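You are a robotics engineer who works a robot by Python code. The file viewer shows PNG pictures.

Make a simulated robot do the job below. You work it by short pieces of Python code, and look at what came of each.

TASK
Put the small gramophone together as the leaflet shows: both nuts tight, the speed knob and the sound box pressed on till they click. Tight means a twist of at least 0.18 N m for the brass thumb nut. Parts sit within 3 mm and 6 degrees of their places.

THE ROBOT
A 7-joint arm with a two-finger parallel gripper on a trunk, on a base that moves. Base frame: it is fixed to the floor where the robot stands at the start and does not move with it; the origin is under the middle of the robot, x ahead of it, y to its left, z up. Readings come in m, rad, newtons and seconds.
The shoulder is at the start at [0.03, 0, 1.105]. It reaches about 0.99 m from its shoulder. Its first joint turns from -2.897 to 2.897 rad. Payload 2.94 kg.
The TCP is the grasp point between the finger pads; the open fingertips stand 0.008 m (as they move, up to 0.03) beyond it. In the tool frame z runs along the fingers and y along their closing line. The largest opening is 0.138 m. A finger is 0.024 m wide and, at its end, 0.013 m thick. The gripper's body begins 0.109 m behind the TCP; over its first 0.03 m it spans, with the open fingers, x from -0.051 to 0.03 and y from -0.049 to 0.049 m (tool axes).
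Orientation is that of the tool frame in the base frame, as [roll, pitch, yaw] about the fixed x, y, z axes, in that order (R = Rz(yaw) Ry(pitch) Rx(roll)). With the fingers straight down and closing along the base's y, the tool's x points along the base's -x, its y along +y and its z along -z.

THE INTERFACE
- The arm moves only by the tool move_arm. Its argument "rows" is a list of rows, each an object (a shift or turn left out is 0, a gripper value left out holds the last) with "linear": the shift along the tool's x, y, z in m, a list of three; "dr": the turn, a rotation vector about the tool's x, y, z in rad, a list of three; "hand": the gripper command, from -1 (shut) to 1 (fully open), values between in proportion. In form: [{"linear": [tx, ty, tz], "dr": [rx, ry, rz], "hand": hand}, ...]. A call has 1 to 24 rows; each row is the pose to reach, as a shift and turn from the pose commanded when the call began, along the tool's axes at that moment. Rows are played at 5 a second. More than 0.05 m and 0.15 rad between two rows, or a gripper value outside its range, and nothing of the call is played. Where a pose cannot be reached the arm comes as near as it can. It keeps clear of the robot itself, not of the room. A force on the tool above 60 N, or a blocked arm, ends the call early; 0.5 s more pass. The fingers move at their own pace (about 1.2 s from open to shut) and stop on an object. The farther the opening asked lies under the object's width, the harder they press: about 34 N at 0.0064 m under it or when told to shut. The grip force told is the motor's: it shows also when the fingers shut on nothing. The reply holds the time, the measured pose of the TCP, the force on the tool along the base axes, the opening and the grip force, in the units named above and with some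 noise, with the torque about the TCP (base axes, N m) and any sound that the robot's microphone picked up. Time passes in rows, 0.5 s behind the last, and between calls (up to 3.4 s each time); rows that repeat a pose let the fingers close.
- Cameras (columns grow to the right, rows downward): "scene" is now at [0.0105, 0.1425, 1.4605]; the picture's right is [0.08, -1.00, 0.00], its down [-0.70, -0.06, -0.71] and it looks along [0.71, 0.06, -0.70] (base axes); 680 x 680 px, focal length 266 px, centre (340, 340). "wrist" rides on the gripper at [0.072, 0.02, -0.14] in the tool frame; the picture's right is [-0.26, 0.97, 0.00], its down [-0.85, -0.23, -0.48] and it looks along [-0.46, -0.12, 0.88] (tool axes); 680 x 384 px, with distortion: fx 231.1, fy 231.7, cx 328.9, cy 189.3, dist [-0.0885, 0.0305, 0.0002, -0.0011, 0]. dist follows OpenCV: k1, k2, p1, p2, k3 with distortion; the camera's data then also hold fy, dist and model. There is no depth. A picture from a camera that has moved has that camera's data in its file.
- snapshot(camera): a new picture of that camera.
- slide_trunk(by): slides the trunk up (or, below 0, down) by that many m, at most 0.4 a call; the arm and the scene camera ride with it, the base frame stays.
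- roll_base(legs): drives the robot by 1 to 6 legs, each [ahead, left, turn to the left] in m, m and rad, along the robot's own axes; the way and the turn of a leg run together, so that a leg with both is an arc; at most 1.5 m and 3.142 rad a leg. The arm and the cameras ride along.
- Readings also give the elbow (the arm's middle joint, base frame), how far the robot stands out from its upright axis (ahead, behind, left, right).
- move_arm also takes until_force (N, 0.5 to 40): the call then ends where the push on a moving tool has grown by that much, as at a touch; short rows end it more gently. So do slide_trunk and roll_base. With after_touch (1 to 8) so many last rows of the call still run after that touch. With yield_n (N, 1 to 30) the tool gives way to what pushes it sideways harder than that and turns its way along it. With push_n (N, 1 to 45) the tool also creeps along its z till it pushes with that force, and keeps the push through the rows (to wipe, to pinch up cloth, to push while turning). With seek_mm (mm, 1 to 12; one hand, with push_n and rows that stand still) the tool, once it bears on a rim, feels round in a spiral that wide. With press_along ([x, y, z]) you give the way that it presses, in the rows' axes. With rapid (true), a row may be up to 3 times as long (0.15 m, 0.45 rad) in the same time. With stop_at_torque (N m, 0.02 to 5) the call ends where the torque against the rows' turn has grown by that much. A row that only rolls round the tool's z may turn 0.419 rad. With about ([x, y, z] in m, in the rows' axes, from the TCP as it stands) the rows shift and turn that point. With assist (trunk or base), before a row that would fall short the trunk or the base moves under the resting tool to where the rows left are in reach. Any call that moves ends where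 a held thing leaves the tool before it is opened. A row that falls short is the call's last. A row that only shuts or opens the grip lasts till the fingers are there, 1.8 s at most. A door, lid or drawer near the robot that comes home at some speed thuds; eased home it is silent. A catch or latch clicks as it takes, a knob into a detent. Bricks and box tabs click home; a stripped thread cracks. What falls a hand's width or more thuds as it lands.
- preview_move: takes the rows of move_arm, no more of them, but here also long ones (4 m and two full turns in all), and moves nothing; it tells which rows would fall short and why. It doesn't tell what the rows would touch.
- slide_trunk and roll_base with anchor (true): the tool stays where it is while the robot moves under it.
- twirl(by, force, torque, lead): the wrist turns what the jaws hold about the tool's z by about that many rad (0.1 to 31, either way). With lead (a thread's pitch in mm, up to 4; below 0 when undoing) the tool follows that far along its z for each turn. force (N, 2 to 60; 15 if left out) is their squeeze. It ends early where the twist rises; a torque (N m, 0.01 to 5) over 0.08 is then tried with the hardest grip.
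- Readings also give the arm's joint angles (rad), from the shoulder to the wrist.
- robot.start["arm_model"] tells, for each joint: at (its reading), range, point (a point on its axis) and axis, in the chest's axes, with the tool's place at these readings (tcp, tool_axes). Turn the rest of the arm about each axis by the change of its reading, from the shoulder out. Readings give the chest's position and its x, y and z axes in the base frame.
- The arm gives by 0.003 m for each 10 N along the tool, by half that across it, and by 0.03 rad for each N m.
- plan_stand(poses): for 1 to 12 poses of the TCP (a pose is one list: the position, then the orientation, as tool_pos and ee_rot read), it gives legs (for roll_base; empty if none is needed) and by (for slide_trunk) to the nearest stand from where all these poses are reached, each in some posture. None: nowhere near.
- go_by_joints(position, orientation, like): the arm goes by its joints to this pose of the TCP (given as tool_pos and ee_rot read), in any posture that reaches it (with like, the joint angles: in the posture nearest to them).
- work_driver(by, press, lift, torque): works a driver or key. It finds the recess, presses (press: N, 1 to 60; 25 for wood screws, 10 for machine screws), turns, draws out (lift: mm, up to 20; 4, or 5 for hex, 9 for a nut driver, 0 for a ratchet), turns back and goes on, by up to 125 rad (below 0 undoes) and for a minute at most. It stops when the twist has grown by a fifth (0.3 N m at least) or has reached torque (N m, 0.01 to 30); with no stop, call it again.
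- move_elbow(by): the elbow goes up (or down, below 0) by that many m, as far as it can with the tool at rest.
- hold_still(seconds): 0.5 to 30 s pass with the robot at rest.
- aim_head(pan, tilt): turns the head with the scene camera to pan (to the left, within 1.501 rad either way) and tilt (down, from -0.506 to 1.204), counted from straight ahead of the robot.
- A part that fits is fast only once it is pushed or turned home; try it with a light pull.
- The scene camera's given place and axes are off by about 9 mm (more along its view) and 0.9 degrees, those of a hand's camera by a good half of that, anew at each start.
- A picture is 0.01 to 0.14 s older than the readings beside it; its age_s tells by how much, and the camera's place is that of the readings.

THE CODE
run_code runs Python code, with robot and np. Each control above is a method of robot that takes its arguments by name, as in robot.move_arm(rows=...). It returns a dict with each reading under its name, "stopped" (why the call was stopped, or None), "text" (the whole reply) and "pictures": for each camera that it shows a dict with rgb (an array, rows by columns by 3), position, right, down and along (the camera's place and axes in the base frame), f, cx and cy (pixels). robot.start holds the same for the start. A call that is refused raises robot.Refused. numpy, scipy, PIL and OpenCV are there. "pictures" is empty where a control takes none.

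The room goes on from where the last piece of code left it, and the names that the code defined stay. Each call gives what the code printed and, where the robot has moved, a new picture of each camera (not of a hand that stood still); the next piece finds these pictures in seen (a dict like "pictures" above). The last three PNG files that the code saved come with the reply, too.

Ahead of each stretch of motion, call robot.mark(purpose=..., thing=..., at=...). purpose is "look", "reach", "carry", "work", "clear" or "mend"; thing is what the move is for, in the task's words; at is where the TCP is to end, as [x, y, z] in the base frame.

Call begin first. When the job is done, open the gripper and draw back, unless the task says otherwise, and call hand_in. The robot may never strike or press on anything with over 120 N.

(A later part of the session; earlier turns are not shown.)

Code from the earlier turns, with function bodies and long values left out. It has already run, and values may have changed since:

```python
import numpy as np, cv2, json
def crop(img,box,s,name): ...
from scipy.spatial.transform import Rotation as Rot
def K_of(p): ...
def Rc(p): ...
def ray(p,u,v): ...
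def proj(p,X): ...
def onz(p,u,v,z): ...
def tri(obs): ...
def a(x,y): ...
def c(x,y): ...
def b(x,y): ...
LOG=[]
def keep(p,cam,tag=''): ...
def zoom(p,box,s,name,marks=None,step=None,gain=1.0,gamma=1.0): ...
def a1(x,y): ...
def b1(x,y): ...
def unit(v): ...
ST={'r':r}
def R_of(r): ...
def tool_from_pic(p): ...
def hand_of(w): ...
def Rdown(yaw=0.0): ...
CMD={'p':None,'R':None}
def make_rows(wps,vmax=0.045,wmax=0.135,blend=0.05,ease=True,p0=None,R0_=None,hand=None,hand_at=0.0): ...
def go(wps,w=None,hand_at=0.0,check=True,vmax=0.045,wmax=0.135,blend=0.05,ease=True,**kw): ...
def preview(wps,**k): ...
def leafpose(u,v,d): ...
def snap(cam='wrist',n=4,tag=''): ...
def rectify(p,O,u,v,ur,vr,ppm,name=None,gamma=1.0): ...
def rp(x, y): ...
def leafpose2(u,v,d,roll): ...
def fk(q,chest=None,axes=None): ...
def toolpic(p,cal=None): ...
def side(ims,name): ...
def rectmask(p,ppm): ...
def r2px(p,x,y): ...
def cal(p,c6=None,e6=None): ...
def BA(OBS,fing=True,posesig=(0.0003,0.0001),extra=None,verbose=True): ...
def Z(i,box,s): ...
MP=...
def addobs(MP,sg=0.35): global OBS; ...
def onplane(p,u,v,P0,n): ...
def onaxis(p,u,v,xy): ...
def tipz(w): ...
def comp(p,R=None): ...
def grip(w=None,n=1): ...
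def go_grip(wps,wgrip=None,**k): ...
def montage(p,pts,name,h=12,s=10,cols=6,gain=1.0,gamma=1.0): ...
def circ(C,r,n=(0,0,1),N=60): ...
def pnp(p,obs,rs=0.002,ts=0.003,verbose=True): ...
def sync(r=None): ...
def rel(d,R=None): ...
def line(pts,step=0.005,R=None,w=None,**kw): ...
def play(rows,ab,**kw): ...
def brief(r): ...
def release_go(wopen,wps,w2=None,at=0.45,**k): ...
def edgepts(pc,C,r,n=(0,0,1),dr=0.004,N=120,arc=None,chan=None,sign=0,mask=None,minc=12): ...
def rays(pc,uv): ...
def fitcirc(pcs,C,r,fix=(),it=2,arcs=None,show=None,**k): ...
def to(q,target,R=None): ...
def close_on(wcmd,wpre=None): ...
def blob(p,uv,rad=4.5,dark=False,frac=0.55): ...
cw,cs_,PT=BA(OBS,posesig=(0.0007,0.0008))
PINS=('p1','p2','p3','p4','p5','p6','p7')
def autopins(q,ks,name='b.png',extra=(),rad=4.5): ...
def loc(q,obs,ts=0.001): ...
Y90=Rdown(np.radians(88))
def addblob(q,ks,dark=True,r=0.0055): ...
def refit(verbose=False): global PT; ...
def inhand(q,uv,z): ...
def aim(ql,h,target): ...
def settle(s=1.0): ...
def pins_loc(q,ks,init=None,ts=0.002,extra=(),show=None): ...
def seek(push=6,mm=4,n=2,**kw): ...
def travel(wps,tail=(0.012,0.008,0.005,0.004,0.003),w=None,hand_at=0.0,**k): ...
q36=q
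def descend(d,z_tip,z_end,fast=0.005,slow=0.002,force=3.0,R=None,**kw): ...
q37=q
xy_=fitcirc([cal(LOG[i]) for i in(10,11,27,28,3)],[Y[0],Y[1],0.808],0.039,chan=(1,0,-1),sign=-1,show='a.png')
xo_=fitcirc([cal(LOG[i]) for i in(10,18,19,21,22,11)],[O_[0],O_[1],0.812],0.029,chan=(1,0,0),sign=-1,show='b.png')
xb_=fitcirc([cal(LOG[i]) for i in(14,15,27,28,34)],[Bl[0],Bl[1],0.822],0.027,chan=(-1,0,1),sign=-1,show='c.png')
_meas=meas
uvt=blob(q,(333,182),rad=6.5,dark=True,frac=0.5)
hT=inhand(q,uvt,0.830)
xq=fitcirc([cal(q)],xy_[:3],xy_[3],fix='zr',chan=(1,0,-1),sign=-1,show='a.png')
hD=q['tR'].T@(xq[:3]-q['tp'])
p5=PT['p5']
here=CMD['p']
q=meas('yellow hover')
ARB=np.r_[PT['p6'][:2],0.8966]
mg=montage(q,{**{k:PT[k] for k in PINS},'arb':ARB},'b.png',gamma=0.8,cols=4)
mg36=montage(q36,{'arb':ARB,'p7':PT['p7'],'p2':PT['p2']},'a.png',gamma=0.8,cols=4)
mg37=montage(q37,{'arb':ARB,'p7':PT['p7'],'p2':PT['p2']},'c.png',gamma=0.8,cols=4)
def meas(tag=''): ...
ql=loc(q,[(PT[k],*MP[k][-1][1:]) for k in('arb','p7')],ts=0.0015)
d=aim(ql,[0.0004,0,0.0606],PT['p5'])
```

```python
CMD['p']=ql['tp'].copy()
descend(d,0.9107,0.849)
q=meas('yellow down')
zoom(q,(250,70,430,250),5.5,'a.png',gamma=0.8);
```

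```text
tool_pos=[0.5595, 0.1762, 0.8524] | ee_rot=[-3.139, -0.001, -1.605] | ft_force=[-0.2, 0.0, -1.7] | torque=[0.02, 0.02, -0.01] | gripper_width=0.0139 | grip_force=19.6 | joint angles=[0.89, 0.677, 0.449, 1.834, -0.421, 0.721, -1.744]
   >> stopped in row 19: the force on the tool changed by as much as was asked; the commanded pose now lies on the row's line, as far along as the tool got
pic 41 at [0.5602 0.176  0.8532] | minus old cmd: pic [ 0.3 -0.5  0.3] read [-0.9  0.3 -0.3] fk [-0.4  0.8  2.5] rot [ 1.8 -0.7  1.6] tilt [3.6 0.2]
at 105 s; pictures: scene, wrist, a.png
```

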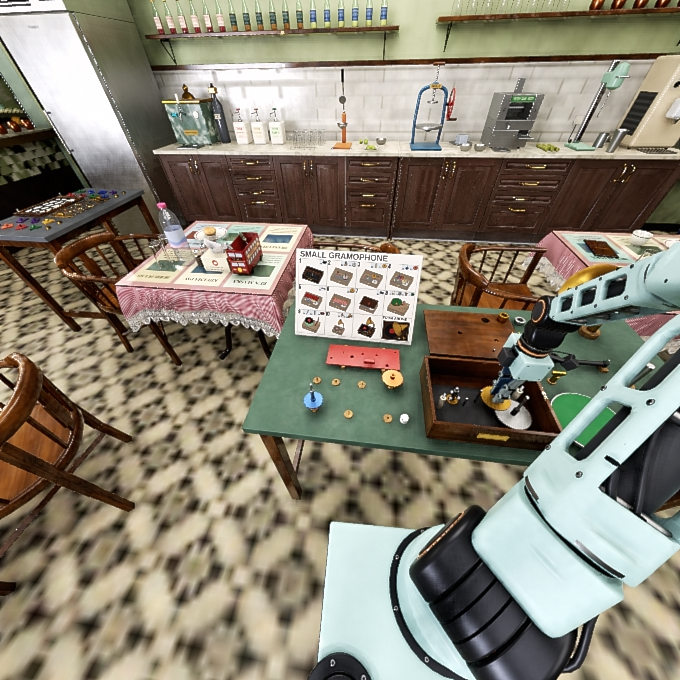

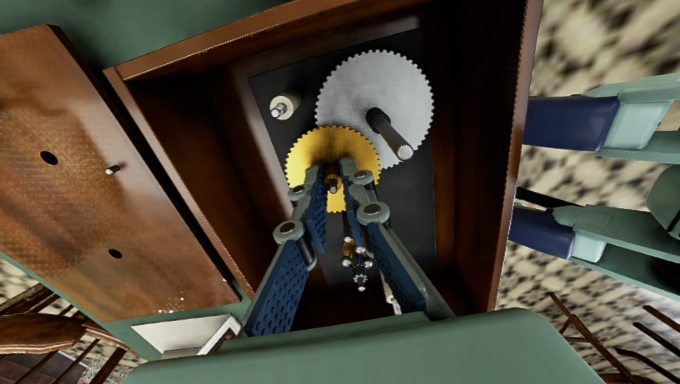

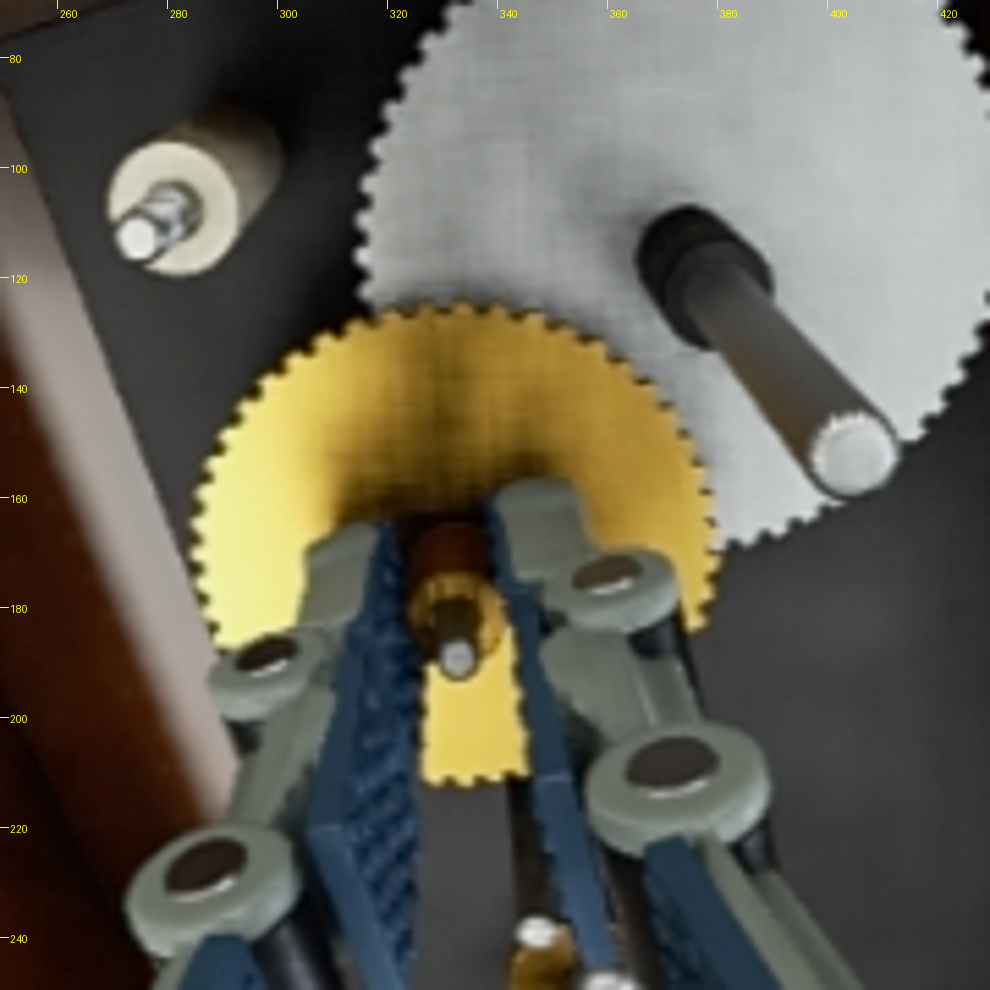

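```python
q41=q
robot.mark(purpose='clear',thing='yellow gear',at=[0.56,0.176,0.93])
grip(0.022)
here=CMD['p'];O_=np.r_[xo_[:2],0.830]
robot.mark(purpose='reach',thing='orange gear',at=[O_[0],O_[1],0.849])
travel([(np.array([here[0],here[1],0.95]),None,0.03),(np.array([O_[0],O_[1],0.945]),Y90,0.03),(np.array([O_[0],O_[1],0.873]),Y90)],tail=(0.012,0.008,0.005))
q=meas('over orange')
xq=fitcirc([cal(q)],xo_[:3],xo_[3],fix='zr',chan=(1,0,0),sign=-1,show='a.png');print(xq[:3]-q['tp'])
```

```text
tool_pos=[0.5606, 0.1756, 0.8536] | ee_rot=[-3.137, -0.001, -1.605] | ft_force=[1.2, 0.3, 0.1] | torque=[-0.01, -0.05, -0.02] | gripper_width=0.0217 | grip_force=0.1 | joint angles=[0.892, 0.675, 0.449, 1.833, -0.419, 0.723, -1.745]
   >> mean force: [-0.1, 0.26, -0.46]
tool_pos=[0.6086, 0.4542, 0.8729] | ee_rot=[3.139, 0.004, -1.605] | ft_force=[-0.5, 0.2, -0.1] | torque=[0.03, 0.04, -0.03] | gripper_width=0.0217 | grip_force=0.1 | joint angles=[0.346, 0.618, 0.508, 1.888, -0.422, 0.747, -1.134]
pic 42 at [0.6104 0.4548 0.8733] | minus old cmd: pic [ 1.  -0.3 -0.3] read [-2.2 -1.  -0.1] fk [-0.6 -0.6  1.8] rot [4.1 4.1 1.3] tilt [-4.1  4.1]
circle [0.6106 0.4563 0.8173 0.0302] n [96] mad mm 0.66
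[ 0.0003  0.0016 -0.056 ]
at 108 s; pictures: scene, wrist, a.png
```

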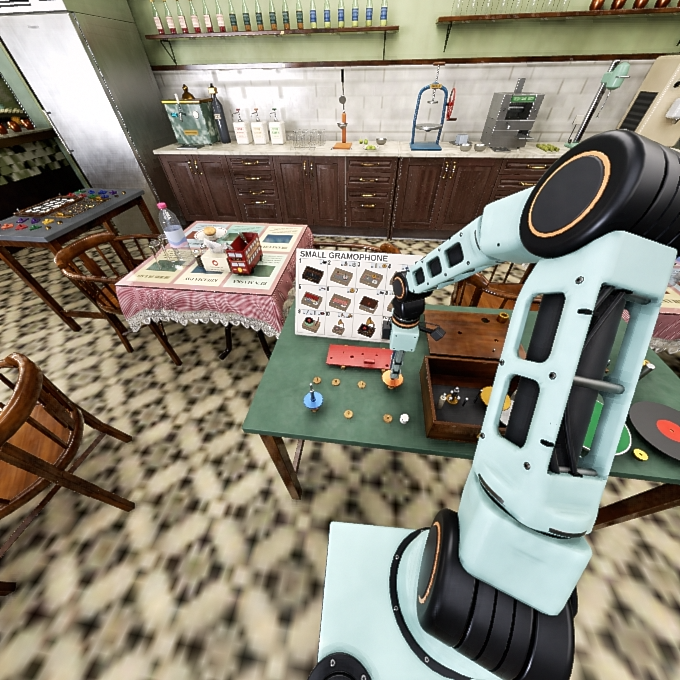

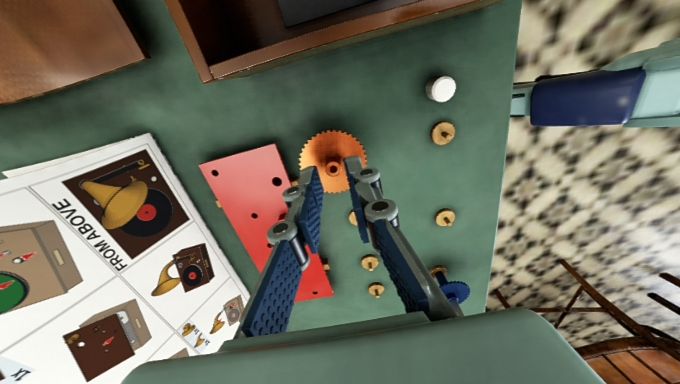

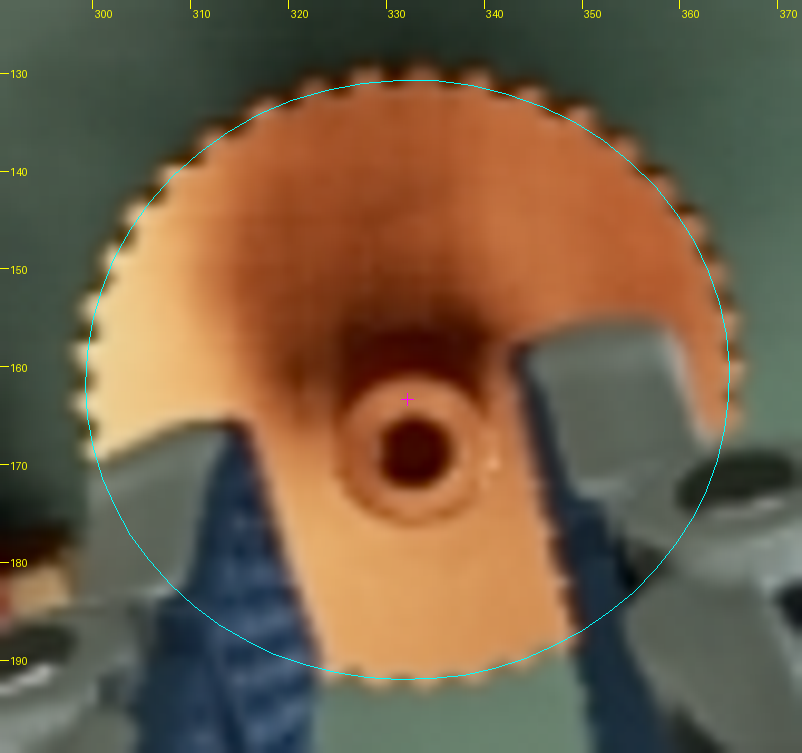

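```python
P=onz(cal(q),332.7,168.6,0.830);print(P-q['tp'])
go([to(q,[P[0],P[1],0.8493],Y90)],vmax=0.012)
close_on(0.0098,0.017)
q=meas('orange gripped');qO=q
assert 0.012<ST['r']['gripper_width']<0.016
xq=fitcirc([cal(q)],xo_[:3],0.0306,fix='zr',chan=(1,0,0),sign=-1,show='a.png'); hD=q['tR'].T@(xq[:3]-q['tp']); print(hD)
p4=PT['p4']; here=CMD['p']
robot.mark(purpose='carry',thing='orange gear',at=[p4[0],p4[1],0.857])
travel([(np.array([here[0],here[1],0.96]),None,0.04),(np.array([p4[0],p4[1],0.98]),Y90,0.025),(np.array([p4[0],p4[1],0.928]),Y90)],tail=(0.012,0.008,0.005,0.004))
q=meas('orange hover')
mg=montage(q,{k:PT[k] for k in PINS+('arb',)},'b.png',gamma=0.8,cols=4)
zoom(q,(280,110,390,220),9,'c.png',gamma=0.8);
```

```text
[-0.0001  0.0013 -0.0433]
tool_pos=[0.6101, 0.4567, 0.8492] | ee_rot=[3.137, 0.004, -1.605] | ft_force=[-0.4, -0.9, 0.3] | torque=[-0.01, 0.0, 0.02] | gripper_width=0.0217 | grip_force=0.0 | joint angles=[0.319, 0.663, 0.478, 1.895, -0.452, 0.696, -1.107]
tool_pos=[0.6101, 0.4566, 0.8493] | ee_rot=[3.139, 0.004, -1.605] | ft_force=[0.1, 0.7, 0.7] | torque=[0.04, -0.02, 0.0] | gripper_width=0.0139 | grip_force=20.4 | joint angles=[0.319, 0.661, 0.478, 1.895, -0.452, 0.696, -1.107]
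   >> mean force: [0.04, -0.31, -0.1]
pic 43 at [0.6103 0.456  0.8495] | minus old cmd: pic [ 0.7 -0.8 -0.9] read [-0.2  0.5  0. ] fk [-0.4 -0.   2. ] rot [3.5 5.2 0.8] tilt [-5.2  3.5]
circle [0.6103 0.4562 0.8173 0.0306] n [88] mad mm 0.57
[-0.0001 -0.0002  0.0323]
tool_pos=[0.5607, 0.2215, 0.9291] | ee_rot=[3.138, 0.0, -1.605] | ft_force=[0.8, 0.3, -2.2] | torque=[-0.03, 0.01, 0.0] | gripper_width=0.0139 | grip_force=20.5 | joint angles=[0.857, 0.499, 0.503, 1.873, -0.314, 0.848, -1.73]
pic 44 at [0.5619 0.2218 0.9285] | minus old cmd: pic [ 0.1 -1.1 -0.7] read [-1.8 -0.6  1.1] fk [-1.2  0.3  1.8] rot [-1.2  2.2  1. ] tilt [-2.2 -1.2]
at 114 s; pictures: scene, wrist, a.png, b.png, c.png
```

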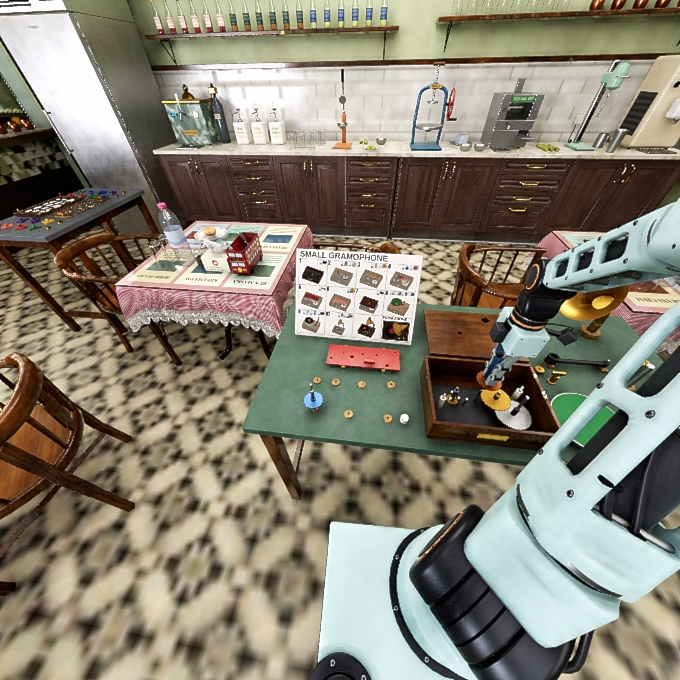

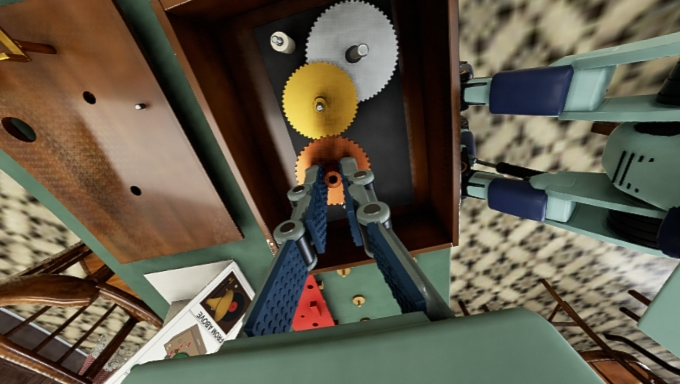

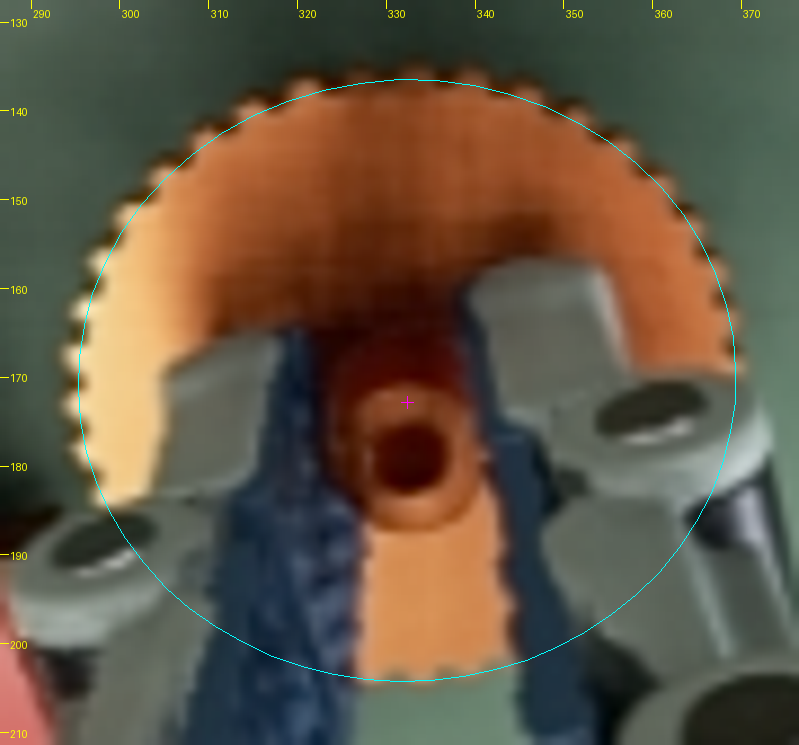

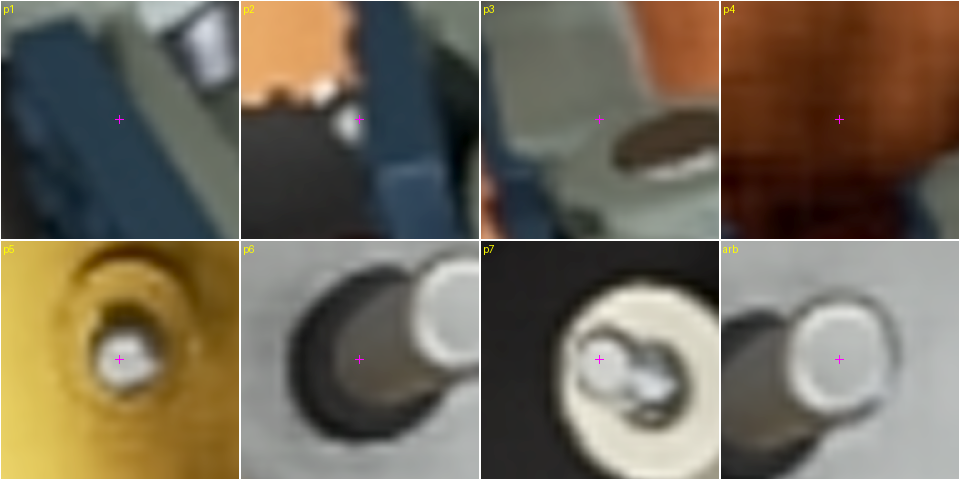

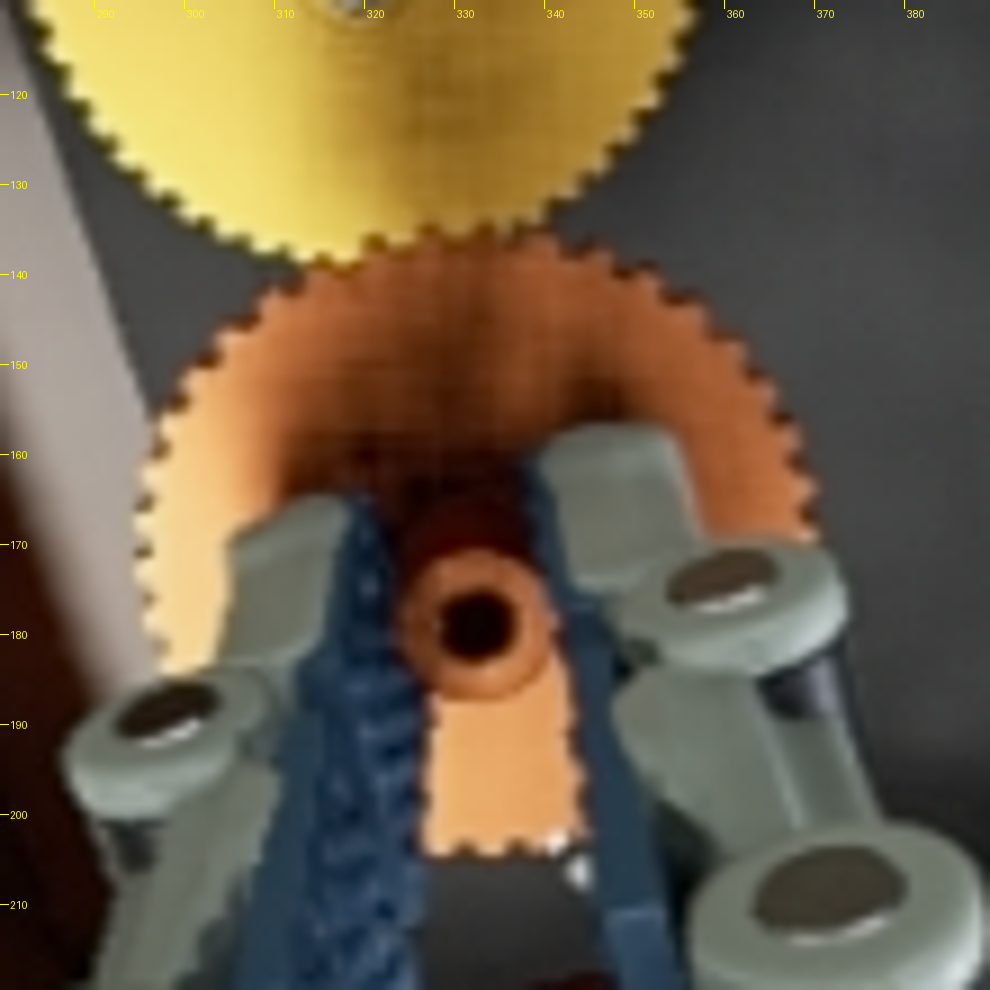

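```python
ob={'p5':(123,360),'p7':(604,363),'arb':(839,357)}
for k,v in ob.items(): MP[k].append(mg(k,*v))
ql=loc(q,[(PT[k],*MP[k][-1][1:]) for k in ob],ts=0.0015)
d=aim(ql,[0.0001,0,0.0655],PT['p4'])
CMD['p']=ql['tp'].copy()
descend(d,0.9155,0.854)
q=meas('orange down')
zoom(q,(250,70,430,250),5.5,'a.png',gamma=0.8);
```

```text
pnp tool [0.562  0.2217 0.9292] tilt [-2.1 -1.4] vs reported [ 0.15 -0.07  0.7 ] rms px 0.2
part at [0.5619 0.2216 0.8637] shift mm [0.64 0.58]
tool_pos=[0.563, 0.2238, 0.9048] | ee_rot=[3.138, 0.0, -1.604] | ft_force=[-0.8, -0.1, -0.9] | torque=[0.01, 0.04, 0.01] | gripper_width=0.0139 | grip_force=21.5 | joint angles=[0.834, 0.543, 0.48, 1.885, -0.342, 0.798, -1.703]
   >> stopped in row 9: the force on the tool changed by as much as was asked; the commanded pose now lies on the row's line, as far along as the tool got
pic 45 at [0.563  0.2228 0.9044] | minus old cmd: pic [ 1.7 -0.6 -0.6] read [0.3 1.5 0.6] fk [-0.6  1.2  1.3] rot [-0.2  1.4  2.4] tilt [-2.  -0.6]
at 116 s; pictures: scene, wrist, a.png
```

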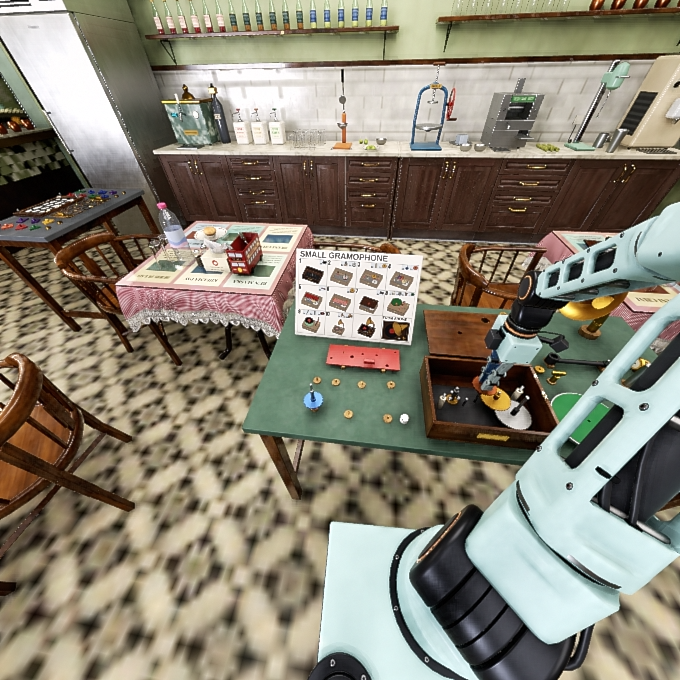

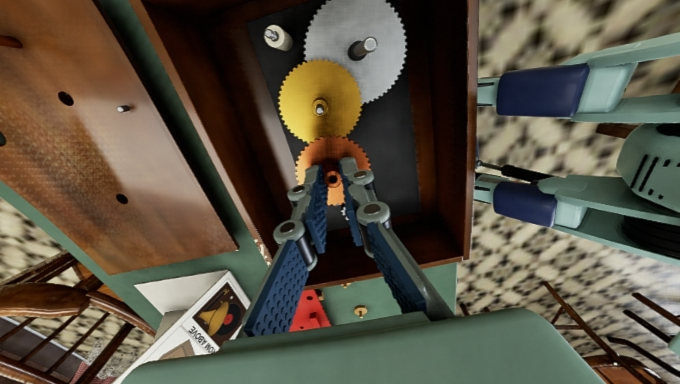

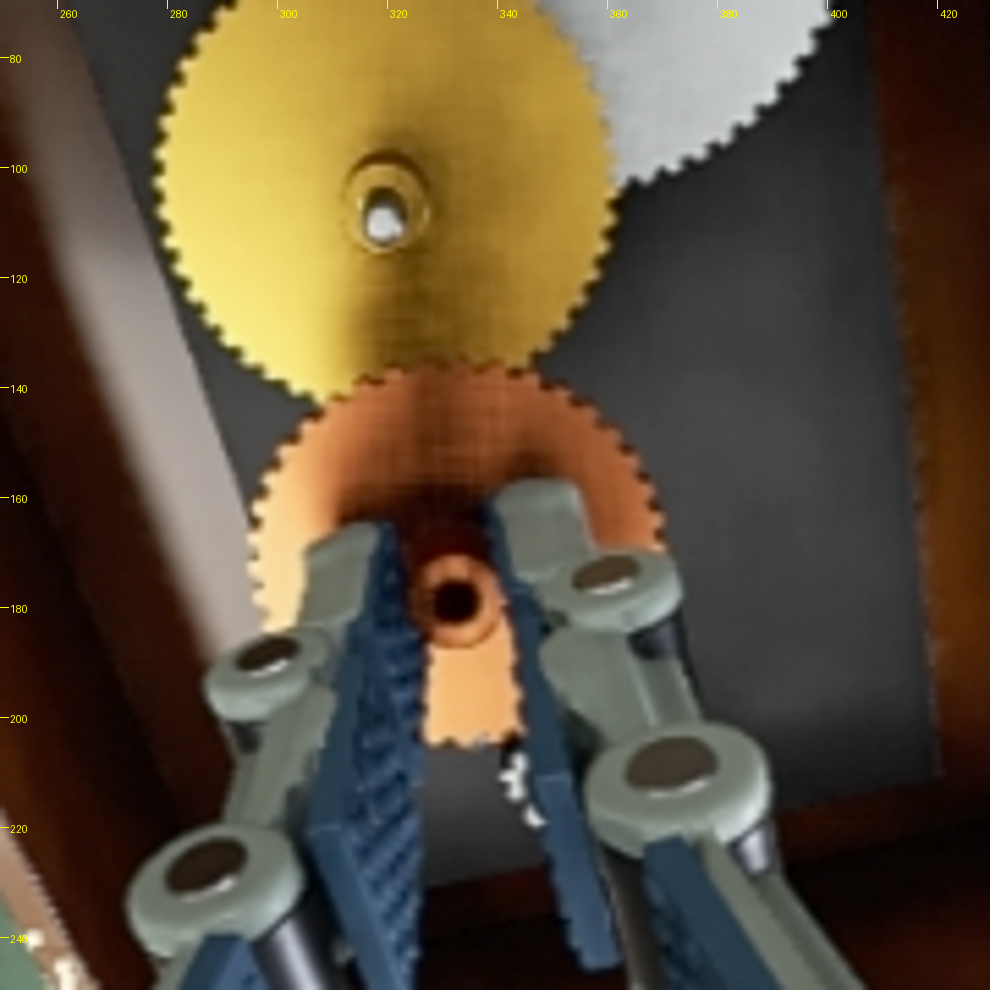

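```python
ql=pins_loc(q,('p5','arb'),show='b.png')
d=aim(ql,[0.0001,0,0.0655],PT['p4'])
descend(d*0.7,0.80,0.854,fast=0.004,force=4)
q=meas('orange down')
zoom(q,(250,70,430,250),5.5,'a.png',gamma=0.8);
```

```text
pnp tool [0.5632 0.2235 0.9036] tilt [-1.9 -0.7] vs reported [ 0.17  0.7  -0.81] rms px 0.52
part at [0.563  0.2233 0.8381] shift mm [-0.5  -1.19]
tool_pos=[0.5627, 0.2234, 0.8677] | ee_rot=[3.138, 0.0, -1.605] | ft_force=[-1.1, 0.1, -1.1] | torque=[0.01, -0.02, 0.02] | gripper_width=0.0139 | grip_force=20.2 | joint angles=[0.805, 0.607, 0.443, 1.902, -0.384, 0.716, -1.67]
   >> stopped in row 11: the force on the tool changed by as much as was asked; the commanded pose now lies on the row's line, as far along as the tool got
pic 46 at [0.5627 0.223  0.8684] | minus old cmd: pic [-0.1  0.5  0.3] read [-0.1  0.8 -0.3] fk [-0.5  0.5  1.9] rot [-1.6 -0.1  2.1] tilt [-1. -2.]
at 118 s; pictures: scene, wrist, b.png, a.png
```

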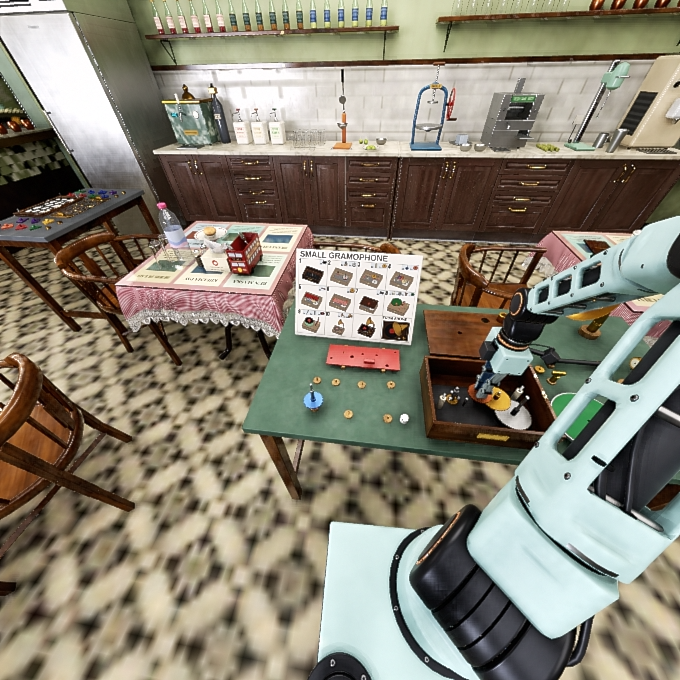

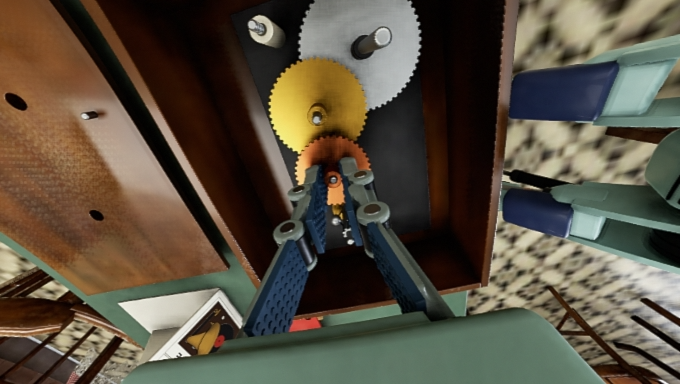

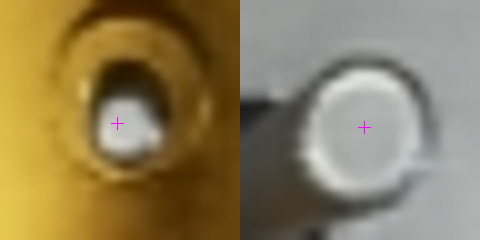

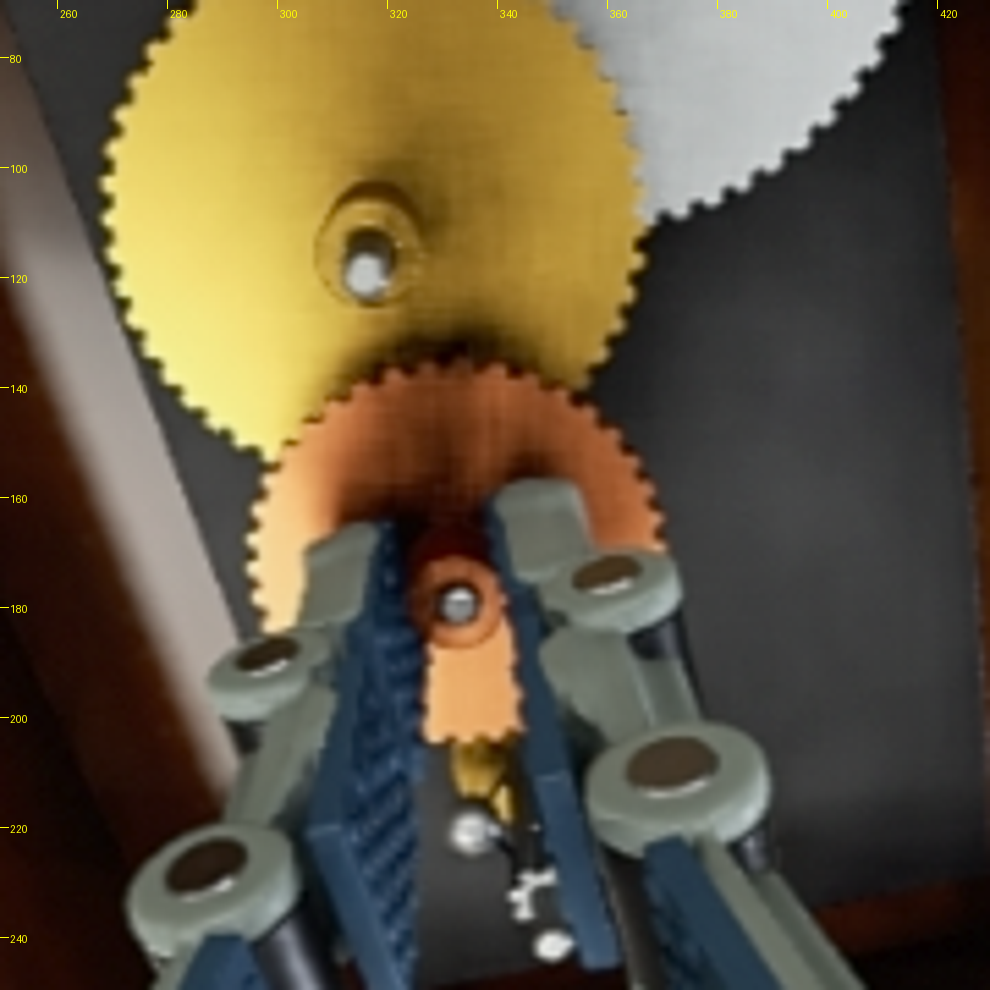

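```python
robot.mark(purpose='work',thing='orange gear',at=[0.5627,0.2225,0.8575])
rows=[{'dr':[0,0,0.035*min(i+1,9)]} for i in range(13)]
r=play(rows,None,push_n=3)
q=meas('orange twisted')
zoom(q,(250,70,430,250),5.5,'a.png',gamma=0.8);
```

```text
tool_pos=[0.5624, 0.2233, 0.8611] | ee_rot=[3.139, 0.003, -1.924] | ft_force=[-1.2, 3.6, -0.6] | torque=[0.06, 0.02, 0.0] | gripper_width=0.0139 | grip_force=20.7 | joint angles=[0.744, 0.609, 0.363, 1.899, -0.318, 0.695, -1.41]
   >> mean force: [-0.69, 3.06, 0.13]
pic 47 at [0.5623 0.2227 0.862 ] | minus old cmd: pic [-0.1 -0.9  0.5] read [ 0.1  0.9 -0.5] fk [-0.2  1.3  1.6] rot [0. 0. 0.] tilt [-3.   3.5]
at 121 s; pictures: scene, wrist, a.png
```

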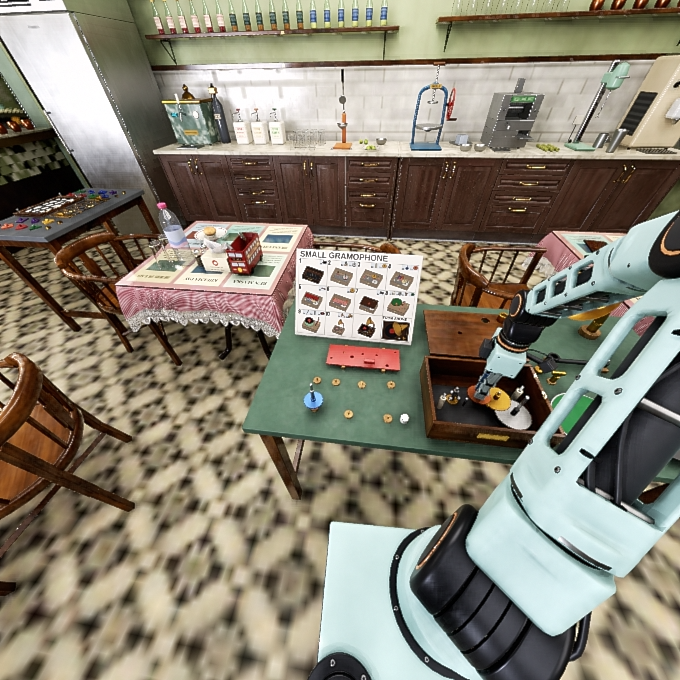

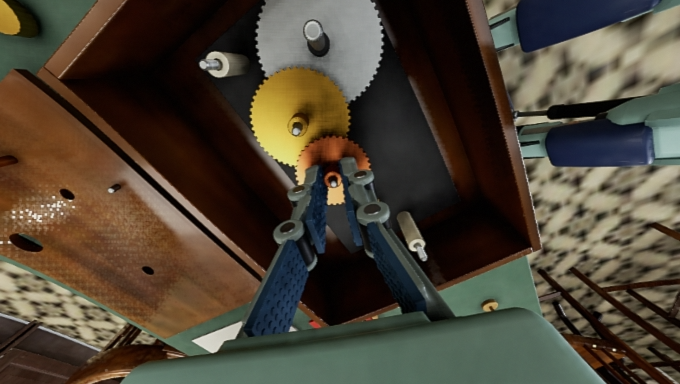

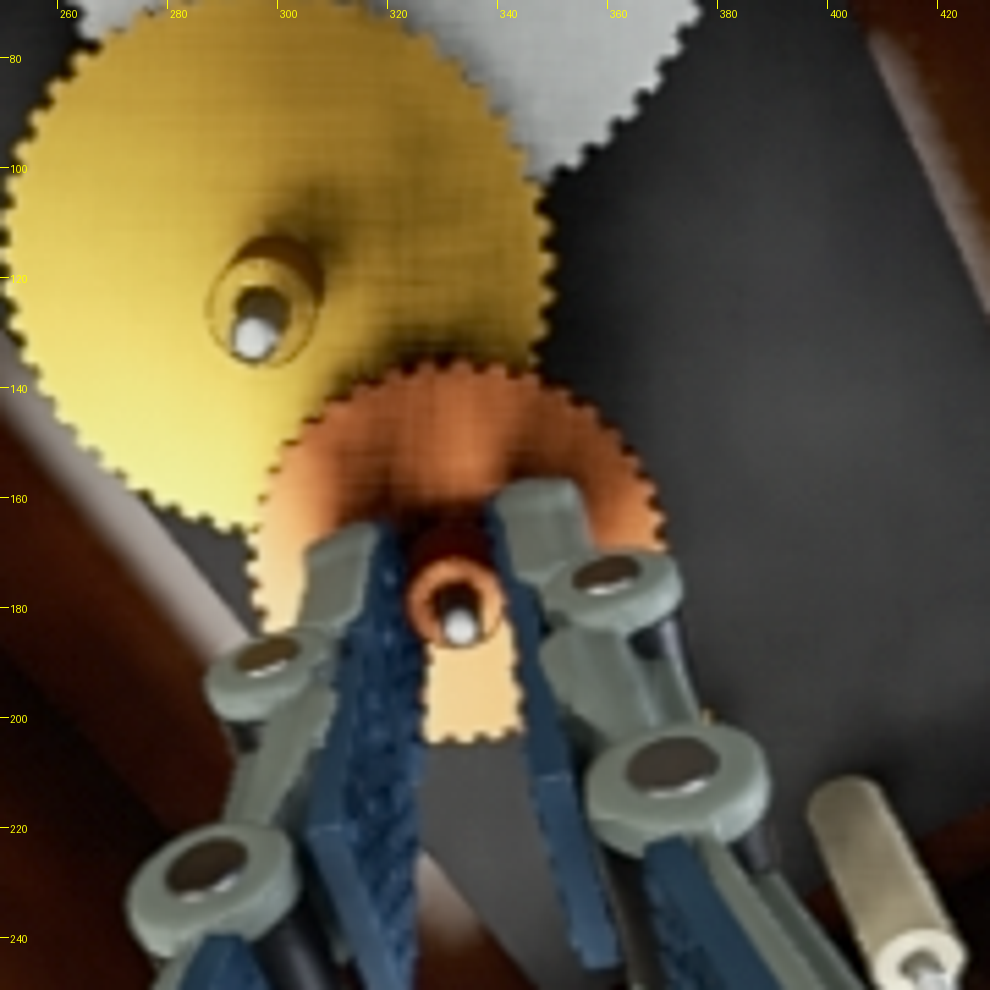

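```python
line([[-0.0001,0.0005,-0.0015],[-0.0001,0.0005,-0.008]],step=0.0015,until_force=4)
q=meas('orange down')
zoom(q,(280,110,390,220),9,'a.png',gamma=0.8);
```

```text
tool_pos=[0.5628, 0.2233, 0.8574] | ee_rot=[3.138, 0.003, -1.92] | ft_force=[-0.6, 0.1, 0.9] | torque=[0.02, -0.02, 0.02] | gripper_width=0.0139 | grip_force=20.7 | joint angles=[0.738, 0.616, 0.358, 1.902, -0.325, 0.682, -1.405]
   >> stopped in row 5: the force on the tool changed by as much as was asked; the commanded pose now lies on the row's line, as far along as the tool got
pic 48 at [0.5627 0.2231 0.8573] | minus old cmd: pic [ 1.4 -1.2 -0.5] read [0.6 0.1 0.5] fk [0.4 0.8 1.8] rot [-1.6 -0.1 -1.6] tilt [-2.9  1.8]
at 123 s; pictures: scene, wrist, a.png
```

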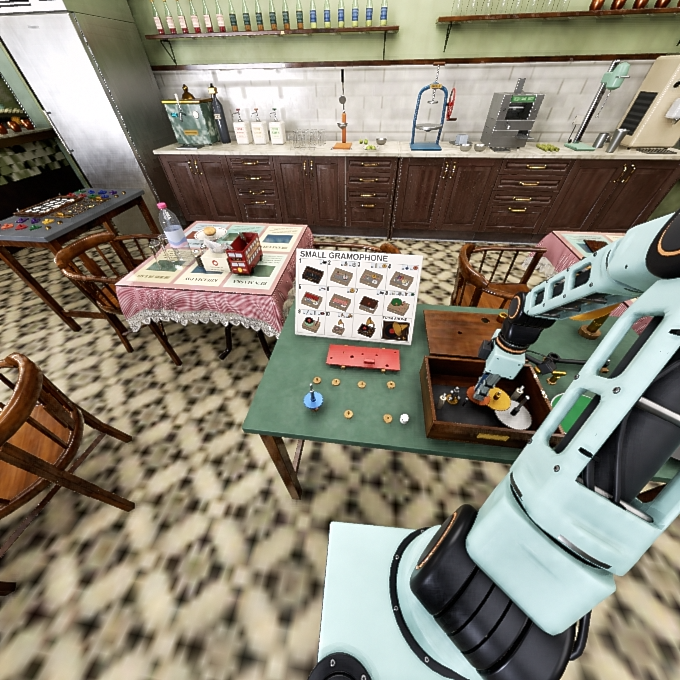

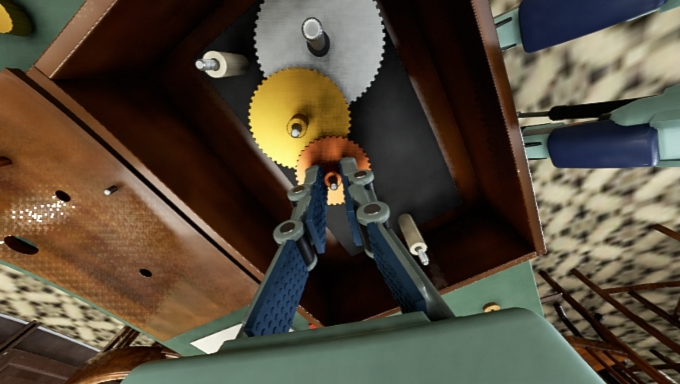

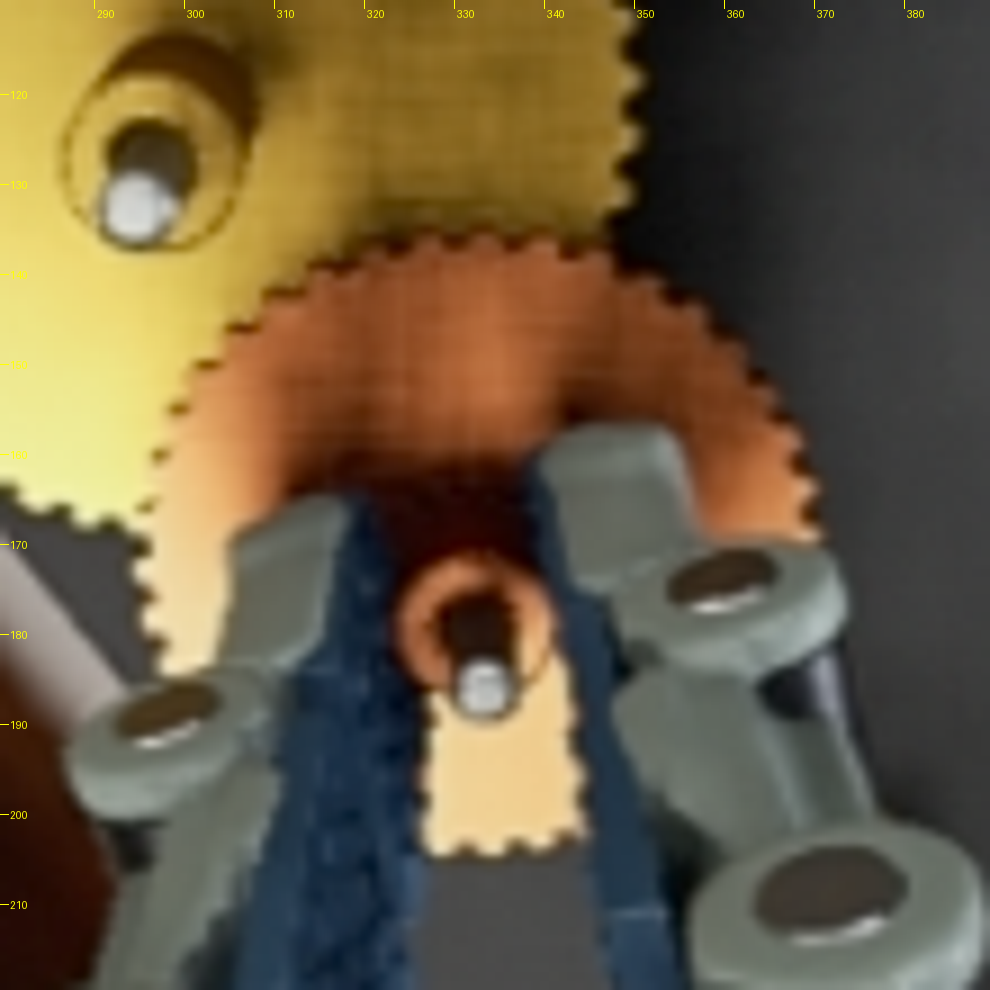

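```python
q48=q
robot.mark(purpose='clear',thing='orange gear',at=[0.5627,0.223,0.93])
grip(0.021)
here=CMD['p'];Bl=np.r_[xb_[:2],0.8964]
robot.mark(purpose='reach',thing='blue spindle gear',at=[Bl[0],Bl[1],0.866])
travel([(np.array([here[0],here[1],0.955]),None,0.03),(np.array([Bl[0],Bl[1],0.975]),Y90,0.02),(np.array([Bl[0],Bl[1],0.933]),Y90)],tail=(0.010,0.007,0.005))
q=meas('over blue')
xq=fitcirc([cal(q)],xb_[:3],xb_[3],fix='zr',chan=(-1,0,1),sign=-1,show='a.png');print(xq[:3]-q['tp'])
zoom(LOG[28],(420,165,530,290),8,'b.png',marks=[proj(cal(LOG[28]),[Bl[0],Bl[1],z]) for z in np.arange(0.78,0.901,0.01)]);
```

```text
tool_pos=[0.5628, 0.2232, 0.8574] | ee_rot=[3.138, 0.003, -1.92] | ft_force=[-0.3, 0.3, 0.6] | torque=[-0.03, 0.0, 0.0] | gripper_width=0.0202 | grip_force=0.2 | joint angles=[0.738, 0.616, 0.358, 1.902, -0.325, 0.682, -1.403]
   >> mean force: [0.07, -0.03, -0.11]
tool_pos=[0.5143, 0.6791, 0.9314] | ee_rot=[3.141, -0.002, -1.611] | ft_force=[-0.6, 0.2, -0.1] | torque=[0.02, 0.0, 0.02] | gripper_width=0.0202 | grip_force=0.1 | joint angles=[-0.063, 0.49, 0.656, 1.93, -0.394, 0.852, -0.6]
pic 49 at [0.5144 0.6789 0.9324] | minus old cmd: pic [ 1.3 -0.3 -0.9] read [ 0.1 -0.1 -1.6] fk [-0.3 -0.8 -0.3] rot [-2.2  1.4 -2.9] tilt [-1.4 -2.2]
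circle [0.5139 0.6796 0.8225 0.0264] n [108] mad mm 0.15
[-0.0005  0.0006 -0.1099]
at 127 s; pictures: scene, wrist, a.png, b.png
```

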